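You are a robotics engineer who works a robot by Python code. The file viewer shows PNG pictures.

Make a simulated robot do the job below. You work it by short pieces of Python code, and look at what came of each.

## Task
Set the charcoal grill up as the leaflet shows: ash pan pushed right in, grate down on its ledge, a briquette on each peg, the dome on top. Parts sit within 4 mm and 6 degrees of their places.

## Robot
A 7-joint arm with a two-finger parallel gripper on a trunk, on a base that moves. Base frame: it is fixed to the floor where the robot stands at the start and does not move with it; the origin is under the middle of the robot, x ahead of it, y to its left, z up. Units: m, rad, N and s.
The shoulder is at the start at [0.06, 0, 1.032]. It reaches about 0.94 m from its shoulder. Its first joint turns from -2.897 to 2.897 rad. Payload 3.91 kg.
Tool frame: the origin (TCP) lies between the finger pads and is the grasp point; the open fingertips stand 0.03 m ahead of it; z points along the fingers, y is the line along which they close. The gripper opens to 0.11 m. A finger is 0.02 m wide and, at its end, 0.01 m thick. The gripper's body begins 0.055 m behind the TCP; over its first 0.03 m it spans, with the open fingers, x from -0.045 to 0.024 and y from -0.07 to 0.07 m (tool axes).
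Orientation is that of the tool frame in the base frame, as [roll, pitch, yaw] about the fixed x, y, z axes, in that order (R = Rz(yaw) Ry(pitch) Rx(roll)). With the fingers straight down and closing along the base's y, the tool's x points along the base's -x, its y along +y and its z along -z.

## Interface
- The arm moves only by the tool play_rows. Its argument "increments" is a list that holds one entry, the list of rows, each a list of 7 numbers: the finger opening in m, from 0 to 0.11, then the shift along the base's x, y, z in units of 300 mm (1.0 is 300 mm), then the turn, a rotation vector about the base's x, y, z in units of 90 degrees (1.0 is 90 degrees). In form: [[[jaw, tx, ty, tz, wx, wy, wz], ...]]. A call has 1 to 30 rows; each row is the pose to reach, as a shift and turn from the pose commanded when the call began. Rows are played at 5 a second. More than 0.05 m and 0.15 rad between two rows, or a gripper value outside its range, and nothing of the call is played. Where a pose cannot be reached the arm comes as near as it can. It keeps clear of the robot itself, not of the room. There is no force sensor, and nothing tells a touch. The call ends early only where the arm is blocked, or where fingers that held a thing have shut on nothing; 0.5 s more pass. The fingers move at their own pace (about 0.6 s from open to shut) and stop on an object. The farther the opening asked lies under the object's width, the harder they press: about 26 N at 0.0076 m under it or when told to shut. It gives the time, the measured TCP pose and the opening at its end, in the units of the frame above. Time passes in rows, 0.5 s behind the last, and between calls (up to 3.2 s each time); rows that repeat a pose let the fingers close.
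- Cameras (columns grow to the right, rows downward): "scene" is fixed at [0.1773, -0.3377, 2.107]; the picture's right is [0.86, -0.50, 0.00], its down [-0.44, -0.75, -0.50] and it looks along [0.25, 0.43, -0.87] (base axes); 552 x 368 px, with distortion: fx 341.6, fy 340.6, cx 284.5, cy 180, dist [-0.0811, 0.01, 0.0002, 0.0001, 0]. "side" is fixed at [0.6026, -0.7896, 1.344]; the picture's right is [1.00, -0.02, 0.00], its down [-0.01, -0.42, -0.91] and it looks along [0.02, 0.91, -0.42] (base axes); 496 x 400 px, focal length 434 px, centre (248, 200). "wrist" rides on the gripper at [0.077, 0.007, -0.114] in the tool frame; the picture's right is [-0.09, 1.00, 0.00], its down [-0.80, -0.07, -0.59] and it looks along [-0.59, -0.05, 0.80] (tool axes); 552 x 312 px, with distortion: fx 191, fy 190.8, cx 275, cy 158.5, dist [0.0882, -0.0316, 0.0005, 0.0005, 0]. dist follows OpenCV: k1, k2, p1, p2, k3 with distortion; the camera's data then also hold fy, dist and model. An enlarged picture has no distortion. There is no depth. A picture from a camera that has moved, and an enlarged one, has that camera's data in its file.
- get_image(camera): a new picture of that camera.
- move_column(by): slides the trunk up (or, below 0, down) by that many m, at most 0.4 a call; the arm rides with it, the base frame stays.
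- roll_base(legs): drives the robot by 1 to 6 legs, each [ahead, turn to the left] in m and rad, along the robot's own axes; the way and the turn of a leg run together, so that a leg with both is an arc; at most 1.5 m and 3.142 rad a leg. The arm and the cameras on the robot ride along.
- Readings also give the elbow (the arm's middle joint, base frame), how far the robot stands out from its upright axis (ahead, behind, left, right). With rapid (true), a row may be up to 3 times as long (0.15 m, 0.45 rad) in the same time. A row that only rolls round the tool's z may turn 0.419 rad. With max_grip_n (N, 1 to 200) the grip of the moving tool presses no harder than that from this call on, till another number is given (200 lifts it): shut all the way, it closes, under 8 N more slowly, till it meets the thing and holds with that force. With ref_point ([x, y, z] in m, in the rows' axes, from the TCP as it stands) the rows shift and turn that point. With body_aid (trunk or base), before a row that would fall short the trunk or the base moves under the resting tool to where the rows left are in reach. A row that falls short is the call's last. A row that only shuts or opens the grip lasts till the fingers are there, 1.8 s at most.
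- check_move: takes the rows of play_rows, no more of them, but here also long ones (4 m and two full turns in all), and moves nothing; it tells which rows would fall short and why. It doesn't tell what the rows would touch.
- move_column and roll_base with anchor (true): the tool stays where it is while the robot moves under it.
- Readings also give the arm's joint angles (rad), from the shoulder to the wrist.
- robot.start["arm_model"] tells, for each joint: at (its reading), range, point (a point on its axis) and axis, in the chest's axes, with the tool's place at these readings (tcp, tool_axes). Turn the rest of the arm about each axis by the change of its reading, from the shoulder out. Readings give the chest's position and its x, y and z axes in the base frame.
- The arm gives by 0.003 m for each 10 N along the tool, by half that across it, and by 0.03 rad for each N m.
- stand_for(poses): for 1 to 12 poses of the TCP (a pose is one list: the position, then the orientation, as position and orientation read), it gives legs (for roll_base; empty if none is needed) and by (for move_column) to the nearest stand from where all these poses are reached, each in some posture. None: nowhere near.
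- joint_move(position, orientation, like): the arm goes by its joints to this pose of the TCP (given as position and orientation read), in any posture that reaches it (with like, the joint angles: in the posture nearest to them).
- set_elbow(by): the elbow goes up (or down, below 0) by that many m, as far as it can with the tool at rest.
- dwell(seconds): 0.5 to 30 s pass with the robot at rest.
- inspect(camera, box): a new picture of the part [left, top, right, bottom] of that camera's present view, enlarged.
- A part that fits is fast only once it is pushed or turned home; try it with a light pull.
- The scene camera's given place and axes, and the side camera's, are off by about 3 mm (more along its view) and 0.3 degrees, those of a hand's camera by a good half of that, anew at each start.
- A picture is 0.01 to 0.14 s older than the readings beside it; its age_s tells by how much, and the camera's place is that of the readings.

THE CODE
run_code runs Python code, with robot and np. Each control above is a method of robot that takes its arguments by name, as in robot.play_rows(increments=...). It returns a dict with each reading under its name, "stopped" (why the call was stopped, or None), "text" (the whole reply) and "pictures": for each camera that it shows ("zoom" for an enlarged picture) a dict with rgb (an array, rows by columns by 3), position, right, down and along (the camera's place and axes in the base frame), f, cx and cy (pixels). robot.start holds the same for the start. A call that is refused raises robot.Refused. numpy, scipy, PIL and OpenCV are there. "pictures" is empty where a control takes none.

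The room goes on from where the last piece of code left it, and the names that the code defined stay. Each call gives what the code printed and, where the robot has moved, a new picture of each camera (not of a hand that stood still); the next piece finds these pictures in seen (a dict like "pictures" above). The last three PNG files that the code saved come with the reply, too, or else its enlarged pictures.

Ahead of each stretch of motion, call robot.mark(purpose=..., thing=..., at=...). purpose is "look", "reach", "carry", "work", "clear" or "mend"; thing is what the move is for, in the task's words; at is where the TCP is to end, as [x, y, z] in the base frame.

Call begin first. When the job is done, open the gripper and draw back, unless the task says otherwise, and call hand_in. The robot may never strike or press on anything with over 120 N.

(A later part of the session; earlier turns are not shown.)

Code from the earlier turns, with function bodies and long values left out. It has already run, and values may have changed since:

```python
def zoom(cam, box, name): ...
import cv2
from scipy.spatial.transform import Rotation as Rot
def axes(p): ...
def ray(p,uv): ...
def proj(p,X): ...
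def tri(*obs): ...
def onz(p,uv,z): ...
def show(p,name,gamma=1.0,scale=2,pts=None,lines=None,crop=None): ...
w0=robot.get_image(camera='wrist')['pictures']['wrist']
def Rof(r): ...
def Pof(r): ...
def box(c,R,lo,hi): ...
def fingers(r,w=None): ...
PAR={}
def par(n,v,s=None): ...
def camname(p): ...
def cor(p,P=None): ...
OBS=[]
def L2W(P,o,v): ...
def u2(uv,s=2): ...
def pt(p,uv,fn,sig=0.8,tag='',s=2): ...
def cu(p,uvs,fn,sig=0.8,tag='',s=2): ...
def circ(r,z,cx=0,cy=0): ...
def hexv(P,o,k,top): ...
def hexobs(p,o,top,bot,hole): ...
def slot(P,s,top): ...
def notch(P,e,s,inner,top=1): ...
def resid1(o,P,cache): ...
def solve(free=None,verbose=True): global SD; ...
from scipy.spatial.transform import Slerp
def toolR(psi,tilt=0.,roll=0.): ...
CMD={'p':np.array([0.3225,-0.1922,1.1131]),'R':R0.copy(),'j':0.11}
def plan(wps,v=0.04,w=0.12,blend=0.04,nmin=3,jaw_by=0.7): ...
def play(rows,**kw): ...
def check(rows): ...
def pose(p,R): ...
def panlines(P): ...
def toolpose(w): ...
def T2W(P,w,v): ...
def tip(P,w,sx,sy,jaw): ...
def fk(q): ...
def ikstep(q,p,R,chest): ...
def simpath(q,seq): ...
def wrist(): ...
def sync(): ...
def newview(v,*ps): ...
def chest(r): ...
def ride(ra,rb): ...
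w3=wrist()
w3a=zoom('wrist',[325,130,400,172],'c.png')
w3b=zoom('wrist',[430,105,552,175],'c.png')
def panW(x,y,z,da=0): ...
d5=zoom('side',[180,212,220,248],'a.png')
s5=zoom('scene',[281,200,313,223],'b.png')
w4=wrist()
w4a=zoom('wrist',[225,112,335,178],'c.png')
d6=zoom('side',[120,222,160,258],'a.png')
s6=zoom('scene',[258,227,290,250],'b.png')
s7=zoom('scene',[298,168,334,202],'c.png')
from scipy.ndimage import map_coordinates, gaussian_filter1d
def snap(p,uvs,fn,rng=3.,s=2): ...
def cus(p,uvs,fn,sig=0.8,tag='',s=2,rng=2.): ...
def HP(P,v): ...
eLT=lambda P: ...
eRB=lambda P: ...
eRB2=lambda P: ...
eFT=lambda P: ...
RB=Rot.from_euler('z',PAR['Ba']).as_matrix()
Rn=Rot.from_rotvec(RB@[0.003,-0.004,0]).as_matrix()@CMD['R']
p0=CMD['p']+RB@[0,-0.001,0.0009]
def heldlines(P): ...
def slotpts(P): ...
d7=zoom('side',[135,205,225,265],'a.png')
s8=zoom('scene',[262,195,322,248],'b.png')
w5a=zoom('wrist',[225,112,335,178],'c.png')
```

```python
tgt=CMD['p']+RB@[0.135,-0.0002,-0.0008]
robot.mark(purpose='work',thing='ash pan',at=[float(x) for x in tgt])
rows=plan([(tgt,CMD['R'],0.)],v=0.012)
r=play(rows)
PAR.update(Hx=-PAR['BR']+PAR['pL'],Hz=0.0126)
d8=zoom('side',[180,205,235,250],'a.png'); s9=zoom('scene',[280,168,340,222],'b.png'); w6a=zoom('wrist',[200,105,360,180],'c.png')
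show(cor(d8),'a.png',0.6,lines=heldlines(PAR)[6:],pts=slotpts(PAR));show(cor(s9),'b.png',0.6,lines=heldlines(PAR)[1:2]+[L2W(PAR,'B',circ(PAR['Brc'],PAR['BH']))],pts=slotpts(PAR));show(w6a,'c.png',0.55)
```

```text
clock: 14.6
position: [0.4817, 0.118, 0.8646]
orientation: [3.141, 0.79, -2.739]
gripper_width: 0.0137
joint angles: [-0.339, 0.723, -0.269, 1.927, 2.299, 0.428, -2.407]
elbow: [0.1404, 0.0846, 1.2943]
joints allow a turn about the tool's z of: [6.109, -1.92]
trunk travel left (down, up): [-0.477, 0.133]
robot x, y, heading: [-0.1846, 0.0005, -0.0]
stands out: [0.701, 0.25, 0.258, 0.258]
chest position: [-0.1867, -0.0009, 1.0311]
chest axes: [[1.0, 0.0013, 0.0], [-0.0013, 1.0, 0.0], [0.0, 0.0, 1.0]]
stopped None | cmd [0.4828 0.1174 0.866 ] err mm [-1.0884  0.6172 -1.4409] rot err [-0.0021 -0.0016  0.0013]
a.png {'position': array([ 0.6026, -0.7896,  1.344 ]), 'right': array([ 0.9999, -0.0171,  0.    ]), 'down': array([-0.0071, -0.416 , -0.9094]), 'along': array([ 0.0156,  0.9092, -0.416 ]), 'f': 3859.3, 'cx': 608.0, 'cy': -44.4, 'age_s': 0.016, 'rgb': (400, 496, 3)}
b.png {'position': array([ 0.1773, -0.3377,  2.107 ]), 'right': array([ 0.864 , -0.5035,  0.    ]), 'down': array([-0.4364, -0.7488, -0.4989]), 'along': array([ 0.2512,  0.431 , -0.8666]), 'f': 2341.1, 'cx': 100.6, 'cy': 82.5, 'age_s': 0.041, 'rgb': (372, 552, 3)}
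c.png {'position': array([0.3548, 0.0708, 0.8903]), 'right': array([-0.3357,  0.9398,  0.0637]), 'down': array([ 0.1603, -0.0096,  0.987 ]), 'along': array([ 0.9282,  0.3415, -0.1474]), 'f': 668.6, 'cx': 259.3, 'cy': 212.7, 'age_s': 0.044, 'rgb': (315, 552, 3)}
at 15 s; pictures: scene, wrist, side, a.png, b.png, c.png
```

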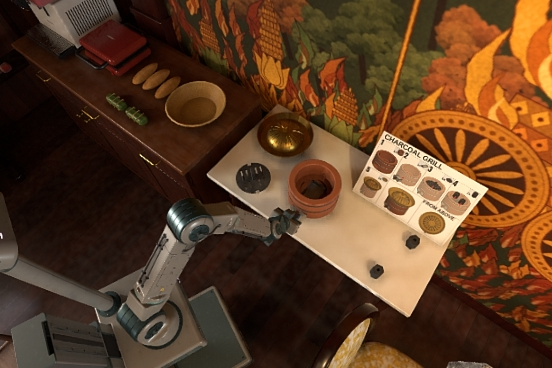

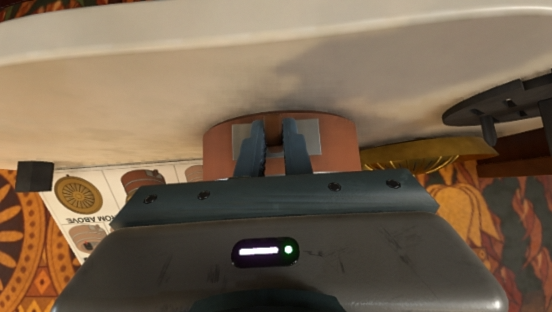

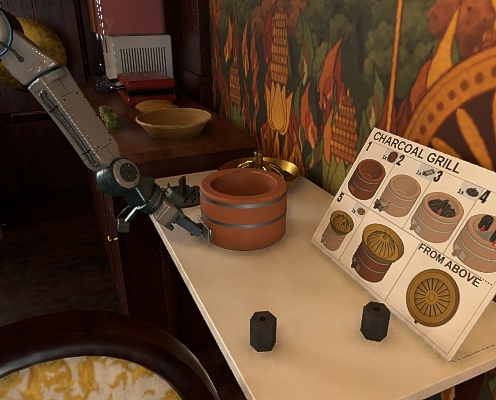

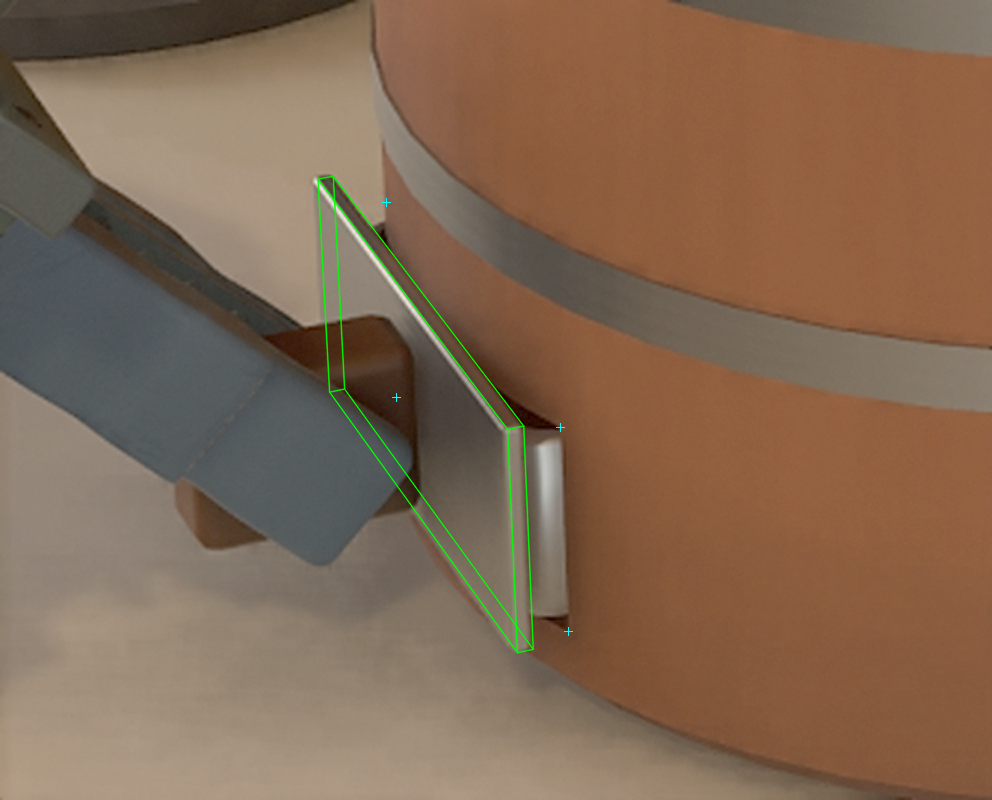

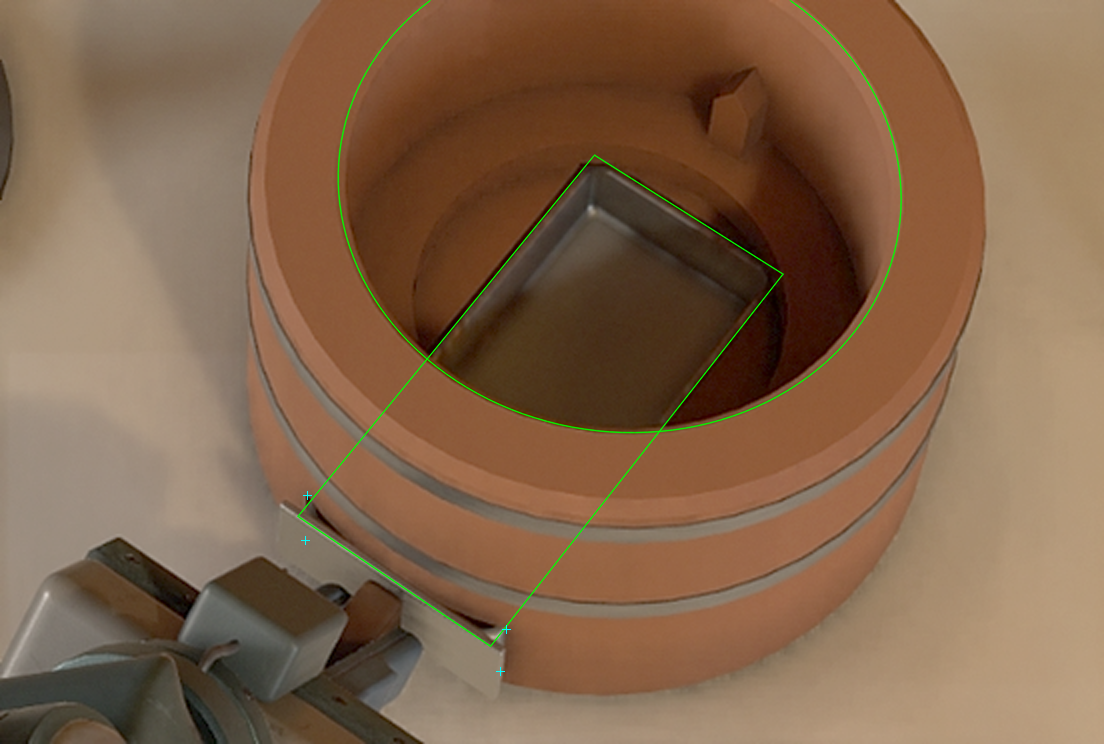

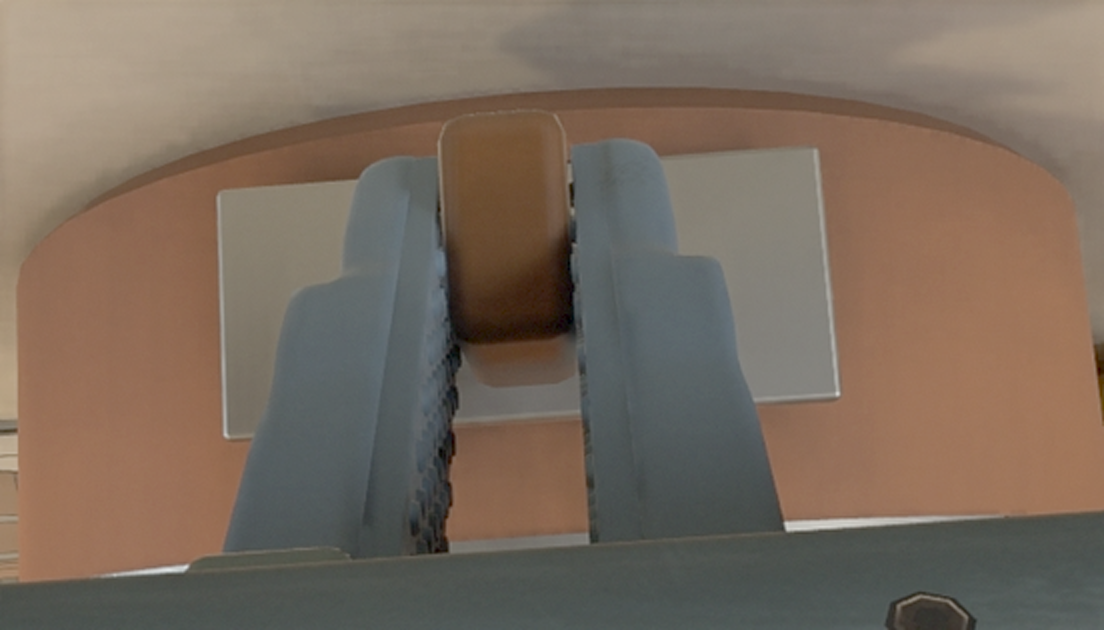

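```python
back=CMD['p']-0.05*CMD['R'][:,2]
robot.mark(purpose='clear',thing='ash pan',at=[float(x) for x in back])
CMD['j']=0.04
rows=[[0.04,0,0,0,0,0,0]]+plan([(back,CMD['R'],0.04)],v=0.03)
r=play(rows)
Rgr=toolR(PAR['ga']); Pgr=L2W(PAR,'g',[0,0,0.058])[0]; above=Pgr+[0,0,0.075]
rows=plan([(np.array([0.44,0.2,0.965]),Slerp([0,1],Rot.from_matrix([CMD['R'],Rgr]))(0.5).as_matrix(),0.04),(above,Rgr,0.04)],blend=0.08); check(rows)
```

```text
clock: 16.7
position: [0.4506, 0.106, 0.9011]
orientation: [3.141, 0.79, -2.739]
gripper_width: 0.0396
joint angles: [-0.326, 0.593, -0.267, 2.044, 2.26, 0.415, -2.41]
elbow: [0.1048, 0.0673, 1.3263]
joints allow a turn about the tool's z of: [6.109, -1.92]
trunk travel left (down, up): [-0.477, 0.133]
robot x, y, heading: [-0.1846, 0.0005, -0.0]
stands out: [0.675, 0.25, 0.258, 0.258]
chest position: [-0.1867, -0.0008, 1.0314]
chest axes: [[1.0, 0.0014, 0.0], [-0.0014, 1.0, -0.0001], [0.0, 0.0001, 1.0]]
stopped None | cmd [0.4502 0.1034 0.9013] err mm [ 0.4407  2.5944 -0.1543] rot err [-0.0021 -0.0016  0.0013]
13 every row is in reach
at 17 s; pictures: scene, wrist, side
```

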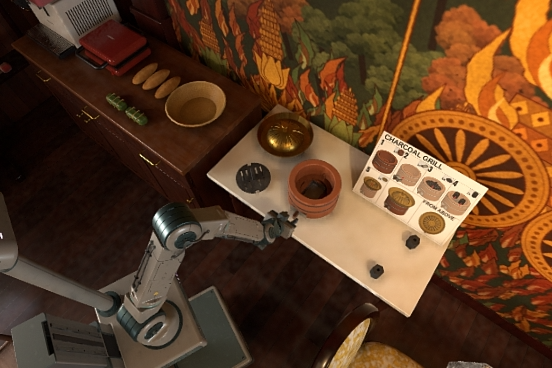

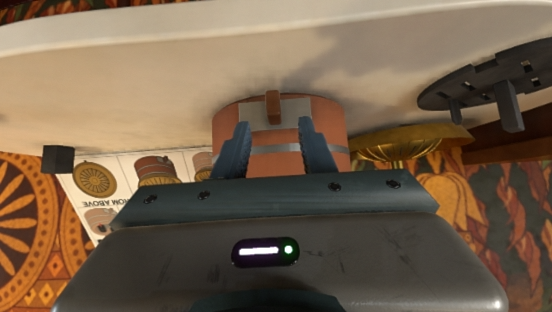

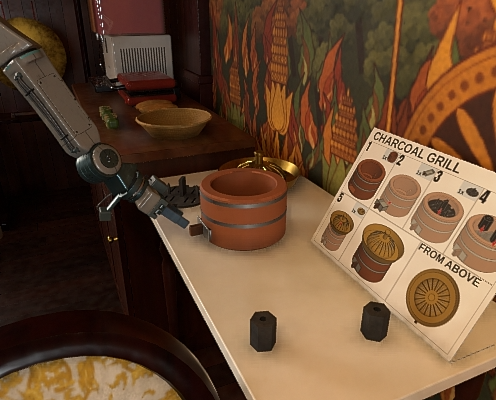

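```python
w7=wrist(); w7a=zoom('wrist',[345,112,485,180],'a.png'); show(w7a,'a.png',0.5); w7b=zoom('wrist',[235,82,330,135],'b.png')
robot.mark(purpose='reach',thing='grate',at=[float(x) for x in Pgr])
r=play(rows)
sc1=robot.get_image(camera='scene')['pictures']['scene']
def basebox(x,y,h): return box(np.array([x,y,0]),Rot.from_euler('z',h).as_matrix(),[-.25,-.258,0],[.25,.258,0.25])
show(cor(sc1),'b.png',0.45,lines=basebox(-0.186,0,0)+basebox(0.165,0.035,0.2))
show(cor(w0),'c.png',0.45,lines=basebox(0.165,0.035,0.2)[:2])
```

```text
a.png {'position': array([0.3227, 0.0581, 0.9265]), 'right': array([-0.3342,  0.9404,  0.0633]), 'down': array([ 0.1588, -0.01  ,  0.9873]), 'along': array([ 0.9291,  0.3399, -0.146 ]), 'f': 816.0, 'cx': -294.5, 'cy': 209.7, 'age_s': 0.038, 'rgb': (315, 552, 3)}
b.png {'position': array([0.3227, 0.0581, 0.9265]), 'right': array([-0.3342,  0.9404,  0.0633]), 'down': array([ 0.1588, -0.01  ,  0.9873]), 'along': array([ 0.9291,  0.3399, -0.146 ]), 'f': 1116.9, 'cx': 233.0, 'cy': 446.7, 'age_s': 0.038, 'rgb': (315, 552, 3)}
clock: 20.0
position: [0.4321, 0.3798, 0.9513]
orientation: [-3.142, 0.0, -1.795]
gripper_width: 0.0396
joint angles: [-0.785, 0.981, -0.449, 0.925, 0.38, 1.302, -0.927]
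elbow: [0.1229, 0.2232, 1.2122]
joints allow a turn about the tool's z of: [4.189, -2.269]
trunk travel left (down, up): [-0.477, 0.133]
robot x, y, heading: [-0.1846, 0.0005, -0.0]
stands out: [0.68, 0.25, 0.43, 0.258]
chest position: [-0.1867, -0.0006, 1.0315]
chest axes: [[1.0, 0.0014, 0.0], [-0.0014, 1.0, -0.0002], [0.0, 0.0002, 1.0]]
stopped None | cmd [0.4335 0.3785 0.9525] err mm [-1.4389  1.3015 -1.2436] rot err [0.0001 0.0004 0.0024]
at 20 s; pictures: scene, wrist, side, a.png, b.png, c.png
```

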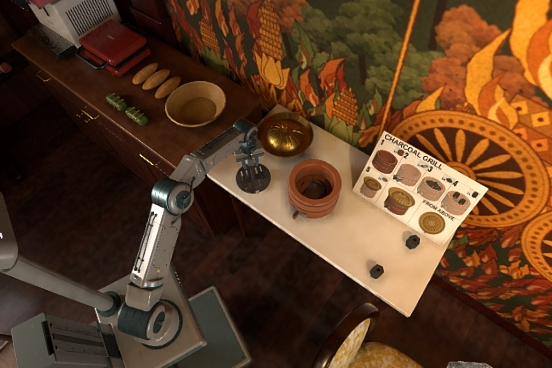

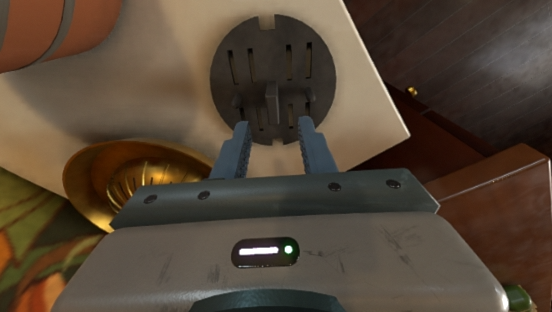

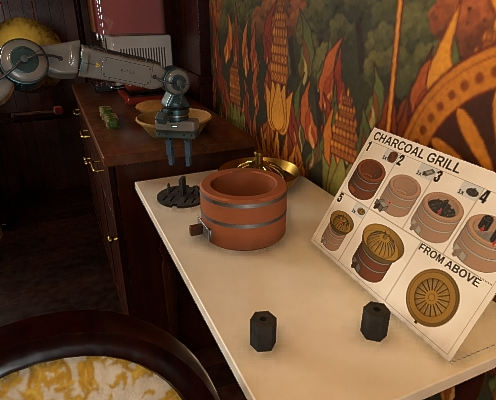

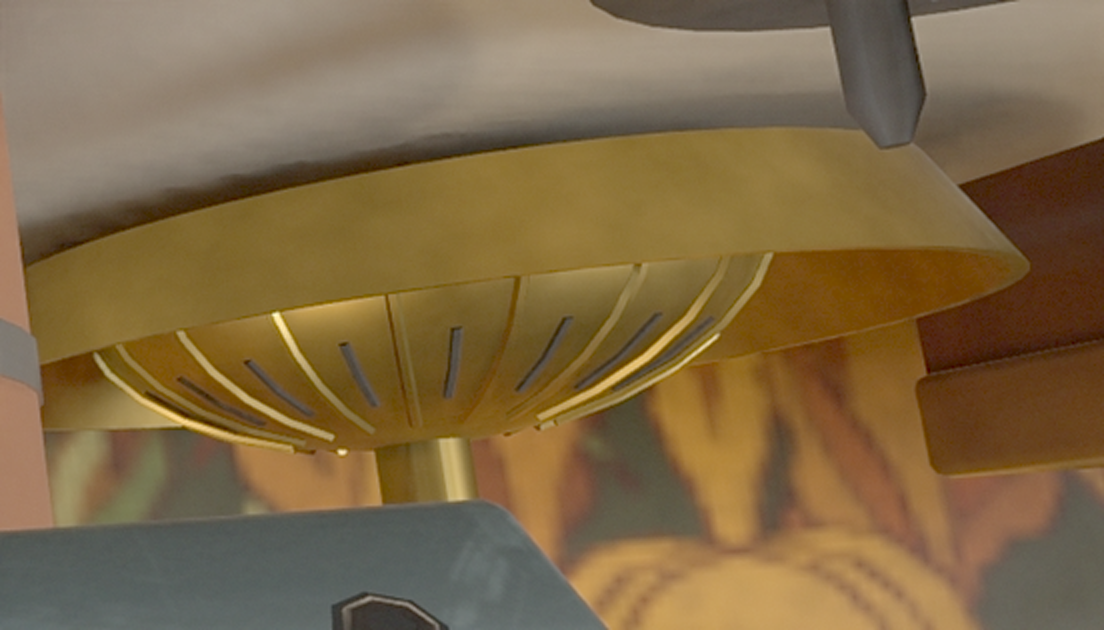

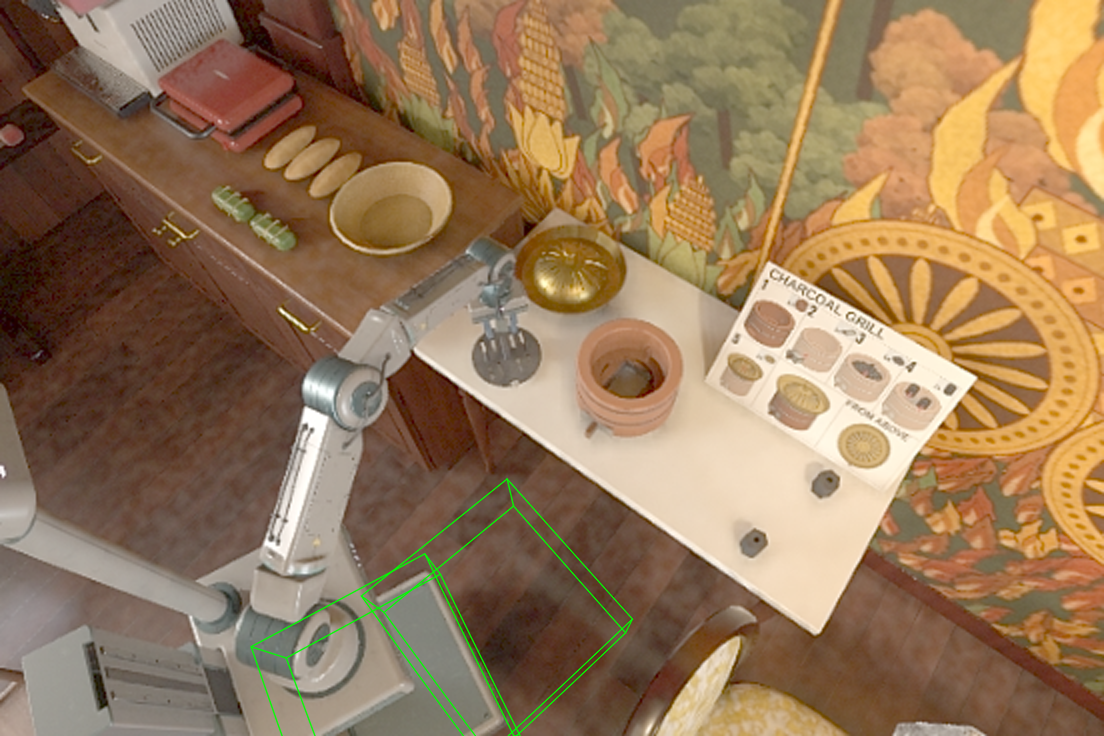

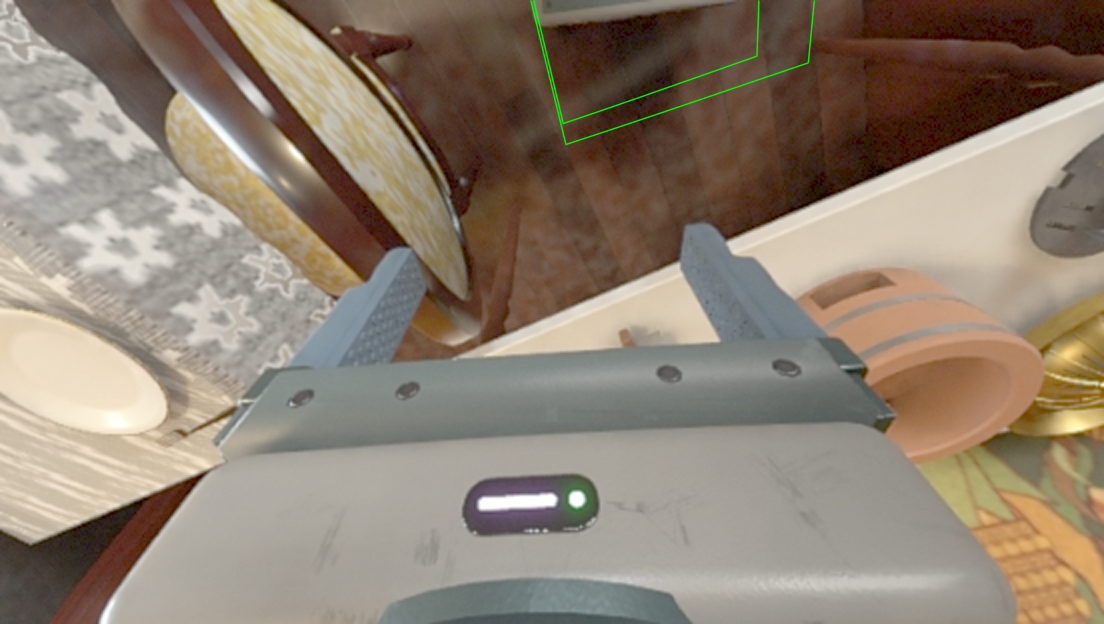

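```python
sc=cor(sc1)
for uv in [(412,688),(345,524),(190,583)]:
    c=onz(sc,u2(uv),0.868)-[-0.1867,0,0]
    q=Rot.from_euler('z',0.2).as_matrix()@c+[0.165,0.035,0]
    print(c,q,'depth past table edge',(q[0]-0.2654)*0.921+(q[1]-0.4927)*0.389)
print('pan handle end depth',(L2W(PAR,'B',[-0.139,0,0])[0][:2]-[0.2654,0.4927])@[0.921,0.389])
w8=wrist(); w8a=zoom('wrist',[170,8,380,150],'a.png'); w8b=zoom('wrist',[55,130,225,235],'b.png')
def gratelines(P,f=None):
    f=f or (lambda v:L2W(P,'g',v)); I=np.eye(3);z=np.zeros(3); e=np.sqrt(P['gR']**2-P['nw']**2)
    L=[circ(P['gR'],P['gt'])]+[np.array([[s*e,P['nw'],P['gt']],[s*P['nd'],P['nw'],P['gt']],[s*P['nd'],-P['nw'],P['gt']],[s*e,-P['nw'],P['gt']]]) for s in(-1,1)]
    L+=box(z,I,[-P['ghl'],-P['ghw'],P['gt']],[P['ghl'],P['ghw'],P['ghh']])+[circ(0.002,P['gph'],0,s*P['gp']) for s in(-1,1)]
    return [f(l) for l in L]
show(w8a,'a.png',0.5);show(w8b,'b.png',0.5);show(cor(w8a),'c.png',0.5,lines=gratelines(PAR))
```

```text
[ 0.1745 -0.1383  0.868 ] [ 0.3635 -0.0659  0.868 ] depth past table edge -0.12697368107515186
[0.1811 0.1823 0.868 ] [0.3063 0.2497 0.868 ] depth past table edge -0.05686587275521052
[-0.1109  0.2187  0.868 ] [0.0129 0.2273 0.868 ] depth past table edge -0.3358077792889062
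pan handle end depth 0.0536495899402615
a.png {'position': array([0.4078, 0.3062, 1.0659]), 'right': array([-0.9522,  0.3054, -0.0031]), 'down': array([0.2439, 0.7662, 0.5945]), 'along': array([ 0.184 ,  0.5654, -0.8041]), 'f': 439.8, 'cx': 276.1, 'cy': 333.7, 'age_s': 0.046, 'rgb': (315, 552, 3)}
b.png {'position': array([0.4078, 0.3062, 1.0659]), 'right': array([-0.9522,  0.3054, -0.0031]), 'down': array([0.2439, 0.7662, 0.5945]), 'along': array([ 0.184 ,  0.5654, -0.8041]), 'f': 580.5, 'cx': 666.2, 'cy': 86.0, 'age_s': 0.046, 'rgb': (315, 552, 3)}
at 20 s; pictures: a.png, b.png, c.png
```

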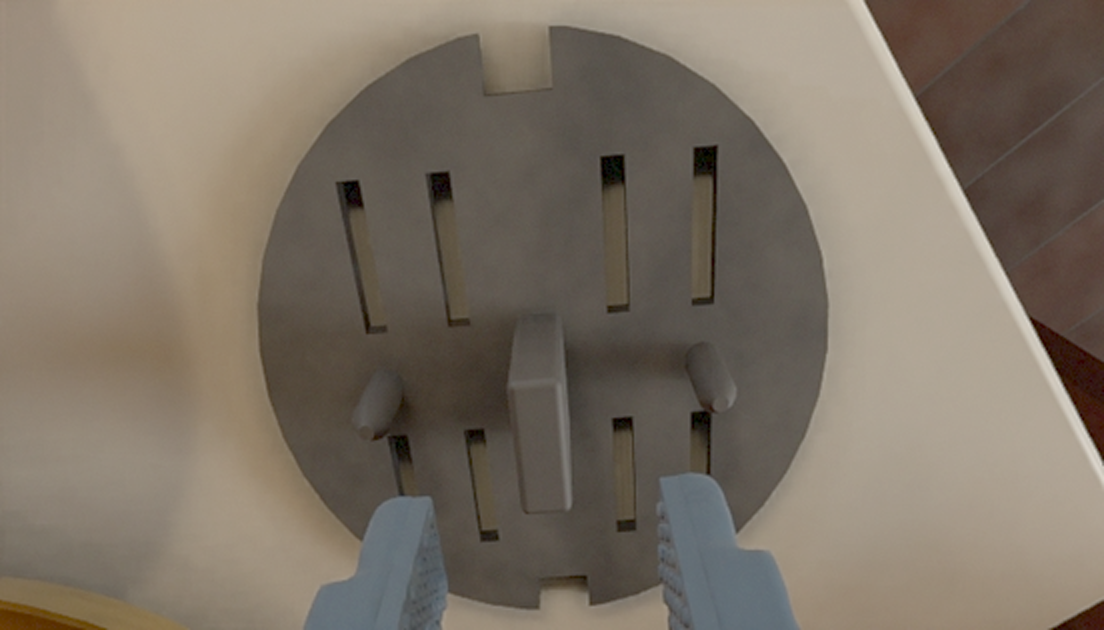

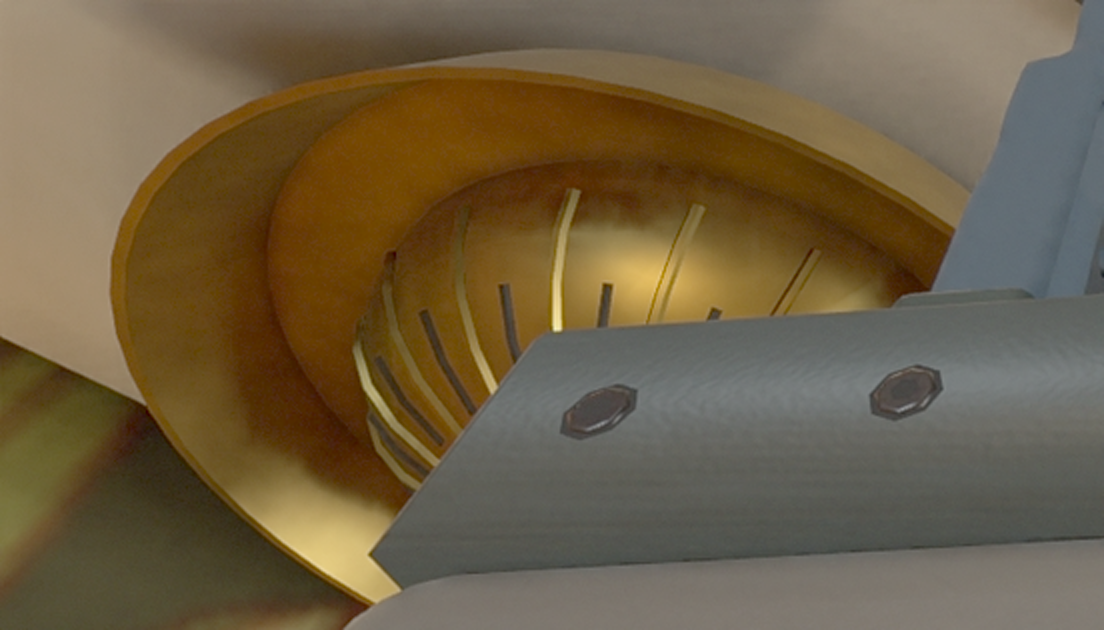

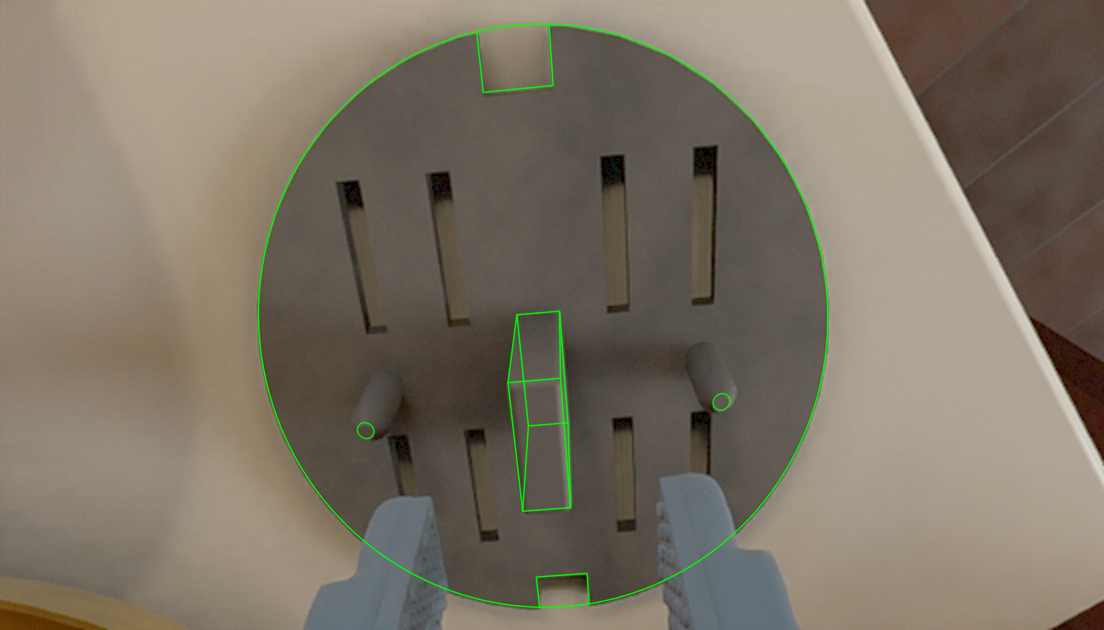

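```python
newview('v8',w8,w8a,w8b); newview('v7',w7,w7a,w7b)
for uv,e,s,inn in (((478,33),-1,-1,0),((549,26),-1,1,0),((484,95),-1,-1,1),((552,88),-1,1,1),((538,578),1,-1,1),((587,575),1,1,1),((539,609),1,-1,0),((590,605),1,1,0)):
    pt(w8a,uv,lambda P,e=e,s=s,inn=inn:notch(P,e,s,inn,1),0.7,'g')
pt(w8a,(721,404),lambda P:L2W(P,'g',[0,P['gp'],P['gph']]),0.7,'g');pt(w8a,(366,433),lambda P:L2W(P,'g',[0,-P['gp'],P['gph']]),0.7,'g')
cus(w8a,[(258,310),(829,310),(340,112),(740,98),(330,526),(770,495)],lambda P:L2W(P,'g',circ(P['gR'],P['gt'])),0.7,'g')
r=robot.roll_base(legs=[[0.355,0.2]],anchor=True); print(r['text'],r['stopped'])
def report(r):
    w=wrist(); p_,R_=toolpose(w)
    print('reading-cmd mm',(Pof(r)-CMD['p'])*1000,Rot.from_matrix(Rof(r)@CMD['R'].T).as_rotvec(),'| cam-cmd mm',(p_-CMD['p'])*1000,Rot.from_matrix(R_@CMD['R'].T).as_rotvec()); return w
w9=report(r); w9a=zoom('wrist',[170,8,380,150],'a.png'); show(cor(w9a),'a.png',0.5,lines=gratelines(PAR))
```

```text
clock: 27.8
position: [0.4338, 0.3785, 0.9514]
orientation: [3.142, -0.005, -1.791]
gripper_width: 0.0396
joint angles: [-1.311, 0.288, -0.571, 2.161, 0.222, 0.752, -0.555]
elbow: [0.2539, 0.184, 1.3888]
trunk travel left (down, up): [-0.477, 0.133]
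robot x, y, heading: [0.165, 0.0342, 0.199]
stands out: [0.392, 0.25, 0.341, 0.258]
chest position: [0.1653, 0.0342, 1.0323]
chest axes: [[0.9803, 0.1975, -0.0002], [-0.1975, 0.9803, -0.0002], [0.0002, 0.0002, 1.0]] None
reading-cmd mm [ 0.2611  0.0015 -1.1436] [-0.005   0.0007  0.0064] | cam-cmd mm [-0.5176 -1.2143 -1.665 ] [-0.0059 -0.0005  0.0046]
a.png {'position': array([0.4096, 0.3044, 1.0656]), 'right': array([-0.9522,  0.3056, -0.0021]), 'down': array([0.2452, 0.7682, 0.5914]), 'along': array([ 0.1824,  0.5626, -0.8063]), 'f': 439.8, 'cx': 276.1, 'cy': 333.7, 'age_s': 0.026, 'rgb': (315, 552, 3)}
at 28 s; pictures: scene, wrist, side, a.png
```

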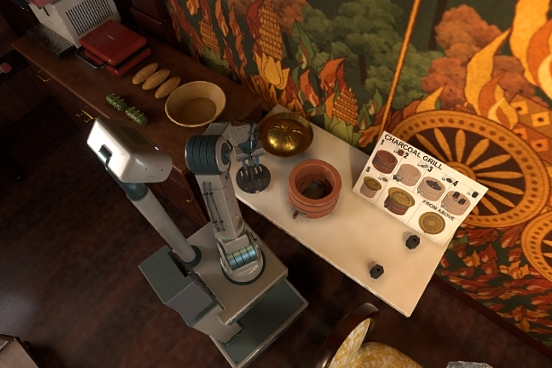

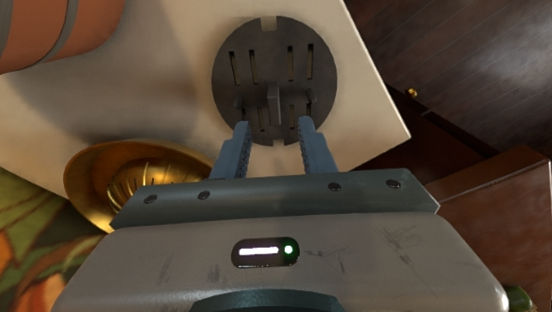

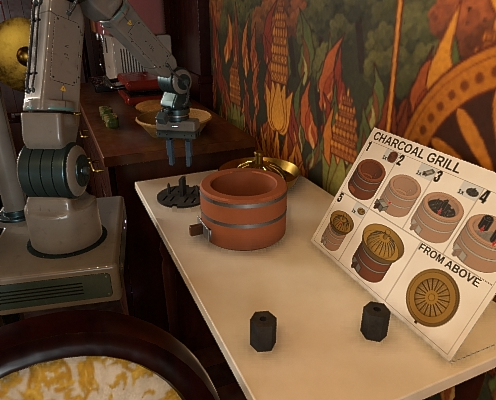

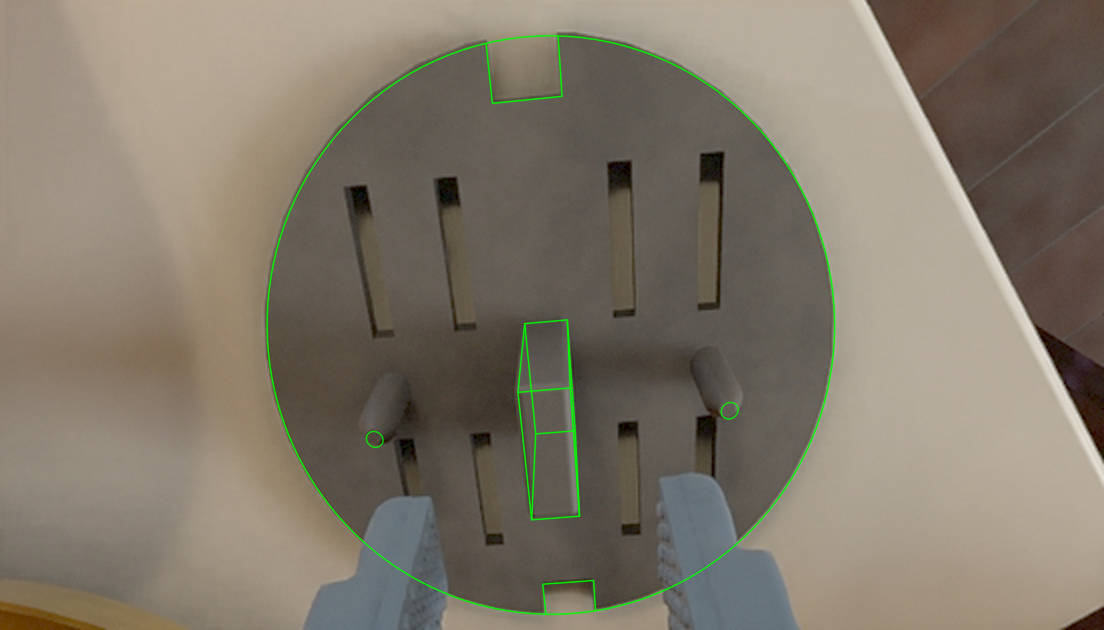

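```python
CMD['p']=CMD['p']+[0,-0.0005,-0.001]; CMD['R']=Rot.from_rotvec([-0.003,0,0.004]).as_matrix()@CMD['R']
Pgr=L2W(PAR,'g',[0,0,0.055])[0]
robot.mark(purpose='reach',thing='grate',at=[float(x) for x in Pgr])
rows=plan([(Pgr,Rgr,0.032)],v=0.025); rows.append([0.0]+rows[-1][1:])
r=play(rows); w10=report(r); show(cor(w10),'a.png',0.5,lines=gratelines(PAR))
d10=zoom('side',[145,160,215,215],'b.png'); show(cor(d10),'b.png',0.5,lines=gratelines(PAR))
```

```text
clock: 30.5
position: [0.4337, 0.3798, 0.8734]
orientation: [3.14, 0.0, -1.794]
gripper_width: 0.0118
joint angles: [-1.192, 0.45, -0.447, 2.213, 0.368, 0.548, -0.684]
elbow: [0.2761, 0.2379, 1.3619]
joints allow a turn about the tool's z of: [4.363, -3.665]
trunk travel left (down, up): [-0.477, 0.133]
robot x, y, heading: [0.1649, 0.0342, 0.199]
stands out: [0.392, 0.25, 0.339, 0.258]
chest position: [0.1652, 0.0343, 1.0323]
chest axes: [[0.9804, 0.1971, -0.0001], [-0.1971, 0.9804, -0.0003], [0.0001, 0.0003, 1.0]]
stopped None | cmd [0.4335 0.3785 0.8745] err mm [ 0.1611  1.3015 -1.1436] rot err [0.0004 0.0016 0.0034]
reading-cmd mm [ 0.1611  1.3015 -1.1436] [0.0004 0.0016 0.0034] | cam-cmd mm [ 0.3339  0.5931 -0.6632] [0.0001 0.0013 0.0053]
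b.png {'position': array([ 0.6026, -0.7896,  1.344 ]), 'right': array([ 0.9999, -0.0171,  0.    ]), 'down': array([-0.0071, -0.416 , -0.9094]), 'along': array([ 0.0156,  0.9092, -0.416 ]), 'f': 3076.4, 'cx': 729.8, 'cy': 288.6, 'age_s': 0.041, 'rgb': (400, 496, 3)}
at 31 s; pictures: scene, wrist, side, a.png, b.png
```

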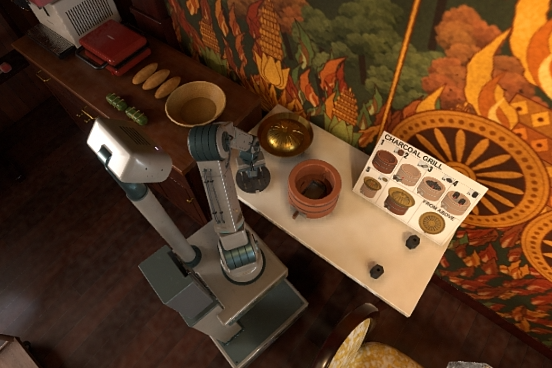

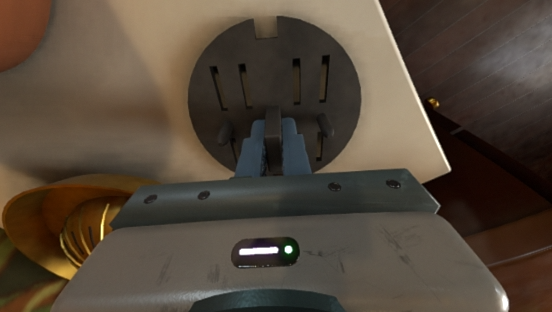

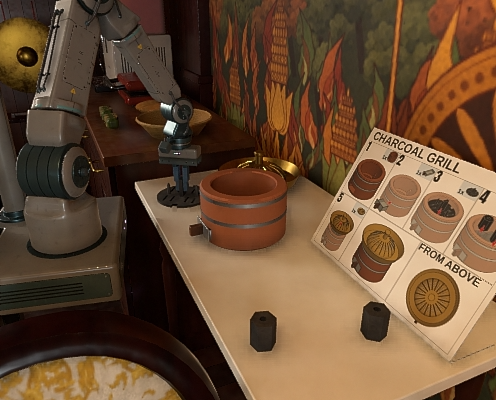

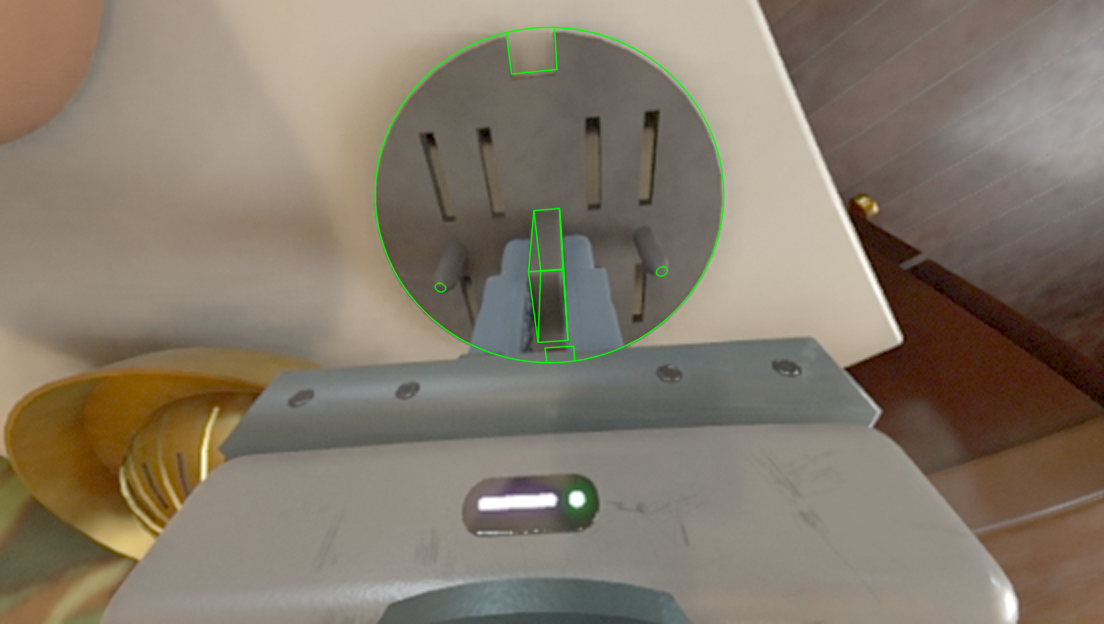

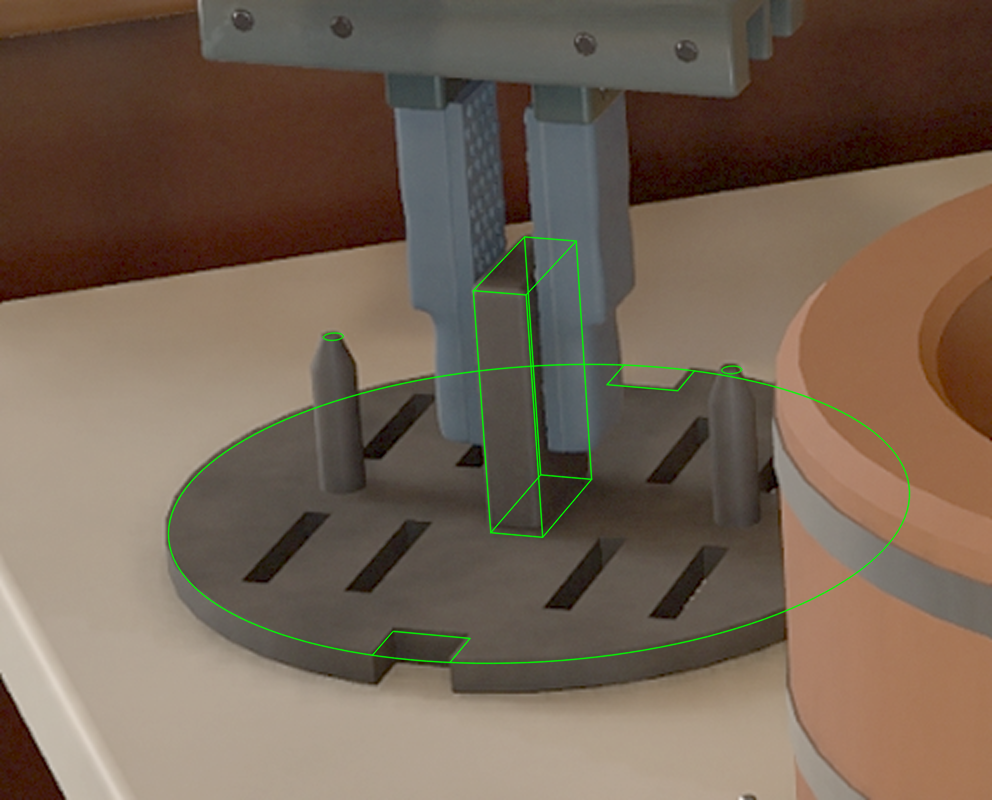

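```python
RBt=toolR(PAR['Ba'])
Pplace=L2W(PAR,'B',[0,0,PAR['Bzl']+0.055])[0]
robot.mark(purpose='carry',thing='grate',at=[float(x) for x in Pplace])
hov=L2W(PAR,'B',[0,0,PAR['BH']+0.012+0.055])[0]
sl=Slerp([0,1],Rot.from_matrix([Rgr,RBt]))
rows=plan([(Pgr+[0,0,0.185],sl(0.12).as_matrix(),0.),(hov+[0,0,0.035],RBt,0.),(hov,RBt,0.)],v=0.035,blend=[0.09,0.03])
r=play(rows); w11=report(r)
for n,v in dict(Gx=0.,Gy=0.,Gz=PAR['BH']+0.012,Gr0=0.,Gr1=0.,Gr2=0.).items(): par(n,v,0.02)
def GP(P,v): return L2W(P,'B',np.atleast_2d(np.array(v,float))@cv2.Rodrigues(np.array([P['Gr0'],P['Gr1'],P['Gr2']],float))[0].T+[P['Gx'],P['Gy'],P['Gz']])
gl=lambda:gratelines(PAR,lambda v:GP(PAR,v))+[L2W(PAR,'B',circ(PAR['Brc'],PAR['BH']))]
w11a=zoom('wrist',[120,0,430,180],'a.png'); d11=zoom('side',[195,150,295,215],'b.png'); s11=zoom('scene',[285,155,347,205],'c.png')
show(cor(w11a),'a.png',0.55,lines=gl());show(cor(d11),'b.png',0.55,lines=gl());show(cor(s11),'c.png',0.55,lines=gl())
```

```text
clock: 31.8
position: [0.4373, 0.3744, 1.0005]
orientation: [3.139, 0.0, -1.886]
gripper_width: 0.0
joint angles: [-1.354, 0.192, -0.618, 2.105, 0.145, 0.885, -0.405]
elbow: [0.2486, 0.1492, 1.4004]
joints allow a turn about the tool's z of: [4.363, -2.618]
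trunk travel left (down, up): [-0.477, 0.133]
robot x, y, heading: [0.1649, 0.0342, 0.199]
stands out: [0.394, 0.25, 0.337, 0.258]
chest position: [0.1651, 0.0339, 1.0318]
chest axes: [[0.9804, 0.197, 0.0001], [-0.197, 0.9804, 0.0002], [-0.0001, -0.0002, 1.0]]
stopped in row 5: the held thing left the tool; the commanded pose is now the measured one
stopped stopped in row 5: the held thing left the tool; the commanded pose is now the measured one | cmd [0.6095 0.1731 1.016 ] err mm [-172.2329  201.3075  -15.4528] rot err [0.0018 0.002  0.8548]
reading-cmd mm [-172.2329  201.3075  -15.4528] [0.0018 0.002  0.8548] | cam-cmd mm [-172.4876  200.5229  -14.0522] [-0.0025  0.0013  0.8569]
a.png {'position': array([0.4071, 0.3028, 1.1164]), 'right': array([-0.9204,  0.391 , -0.0008]), 'down': array([0.3142, 0.7408, 0.5938]), 'along': array([ 0.2327,  0.5462, -0.8046]), 'f': 345.7, 'cx': 276.2, 'cy': 275.5, 'age_s': 0.032, 'rgb': (315, 552, 3)}
b.png {'position': array([ 0.6026, -0.7896,  1.344 ]), 'right': array([ 0.9999, -0.0171,  0.    ]), 'down': array([-0.0071, -0.416 , -0.9094]), 'along': array([ 0.0156,  0.9092, -0.416 ]), 'f': 2153.5, 'cx': 262.9, 'cy': 286.8, 'age_s': 0.038, 'rgb': (400, 496, 3)}
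c.png {'position': array([ 0.1773, -0.3377,  2.107 ]), 'right': array([ 0.864 , -0.5035,  0.    ]), 'down': array([-0.4364, -0.7488, -0.4989]), 'along': array([ 0.2512,  0.431 , -0.8666]), 'f': 2526.4, 'cx': 42.2, 'cy': 186.0, 'age_s': 0.03, 'rgb': (372, 552, 3)}
at 32 s; pictures: scene, wrist, side, a.png, b.png, c.png
```

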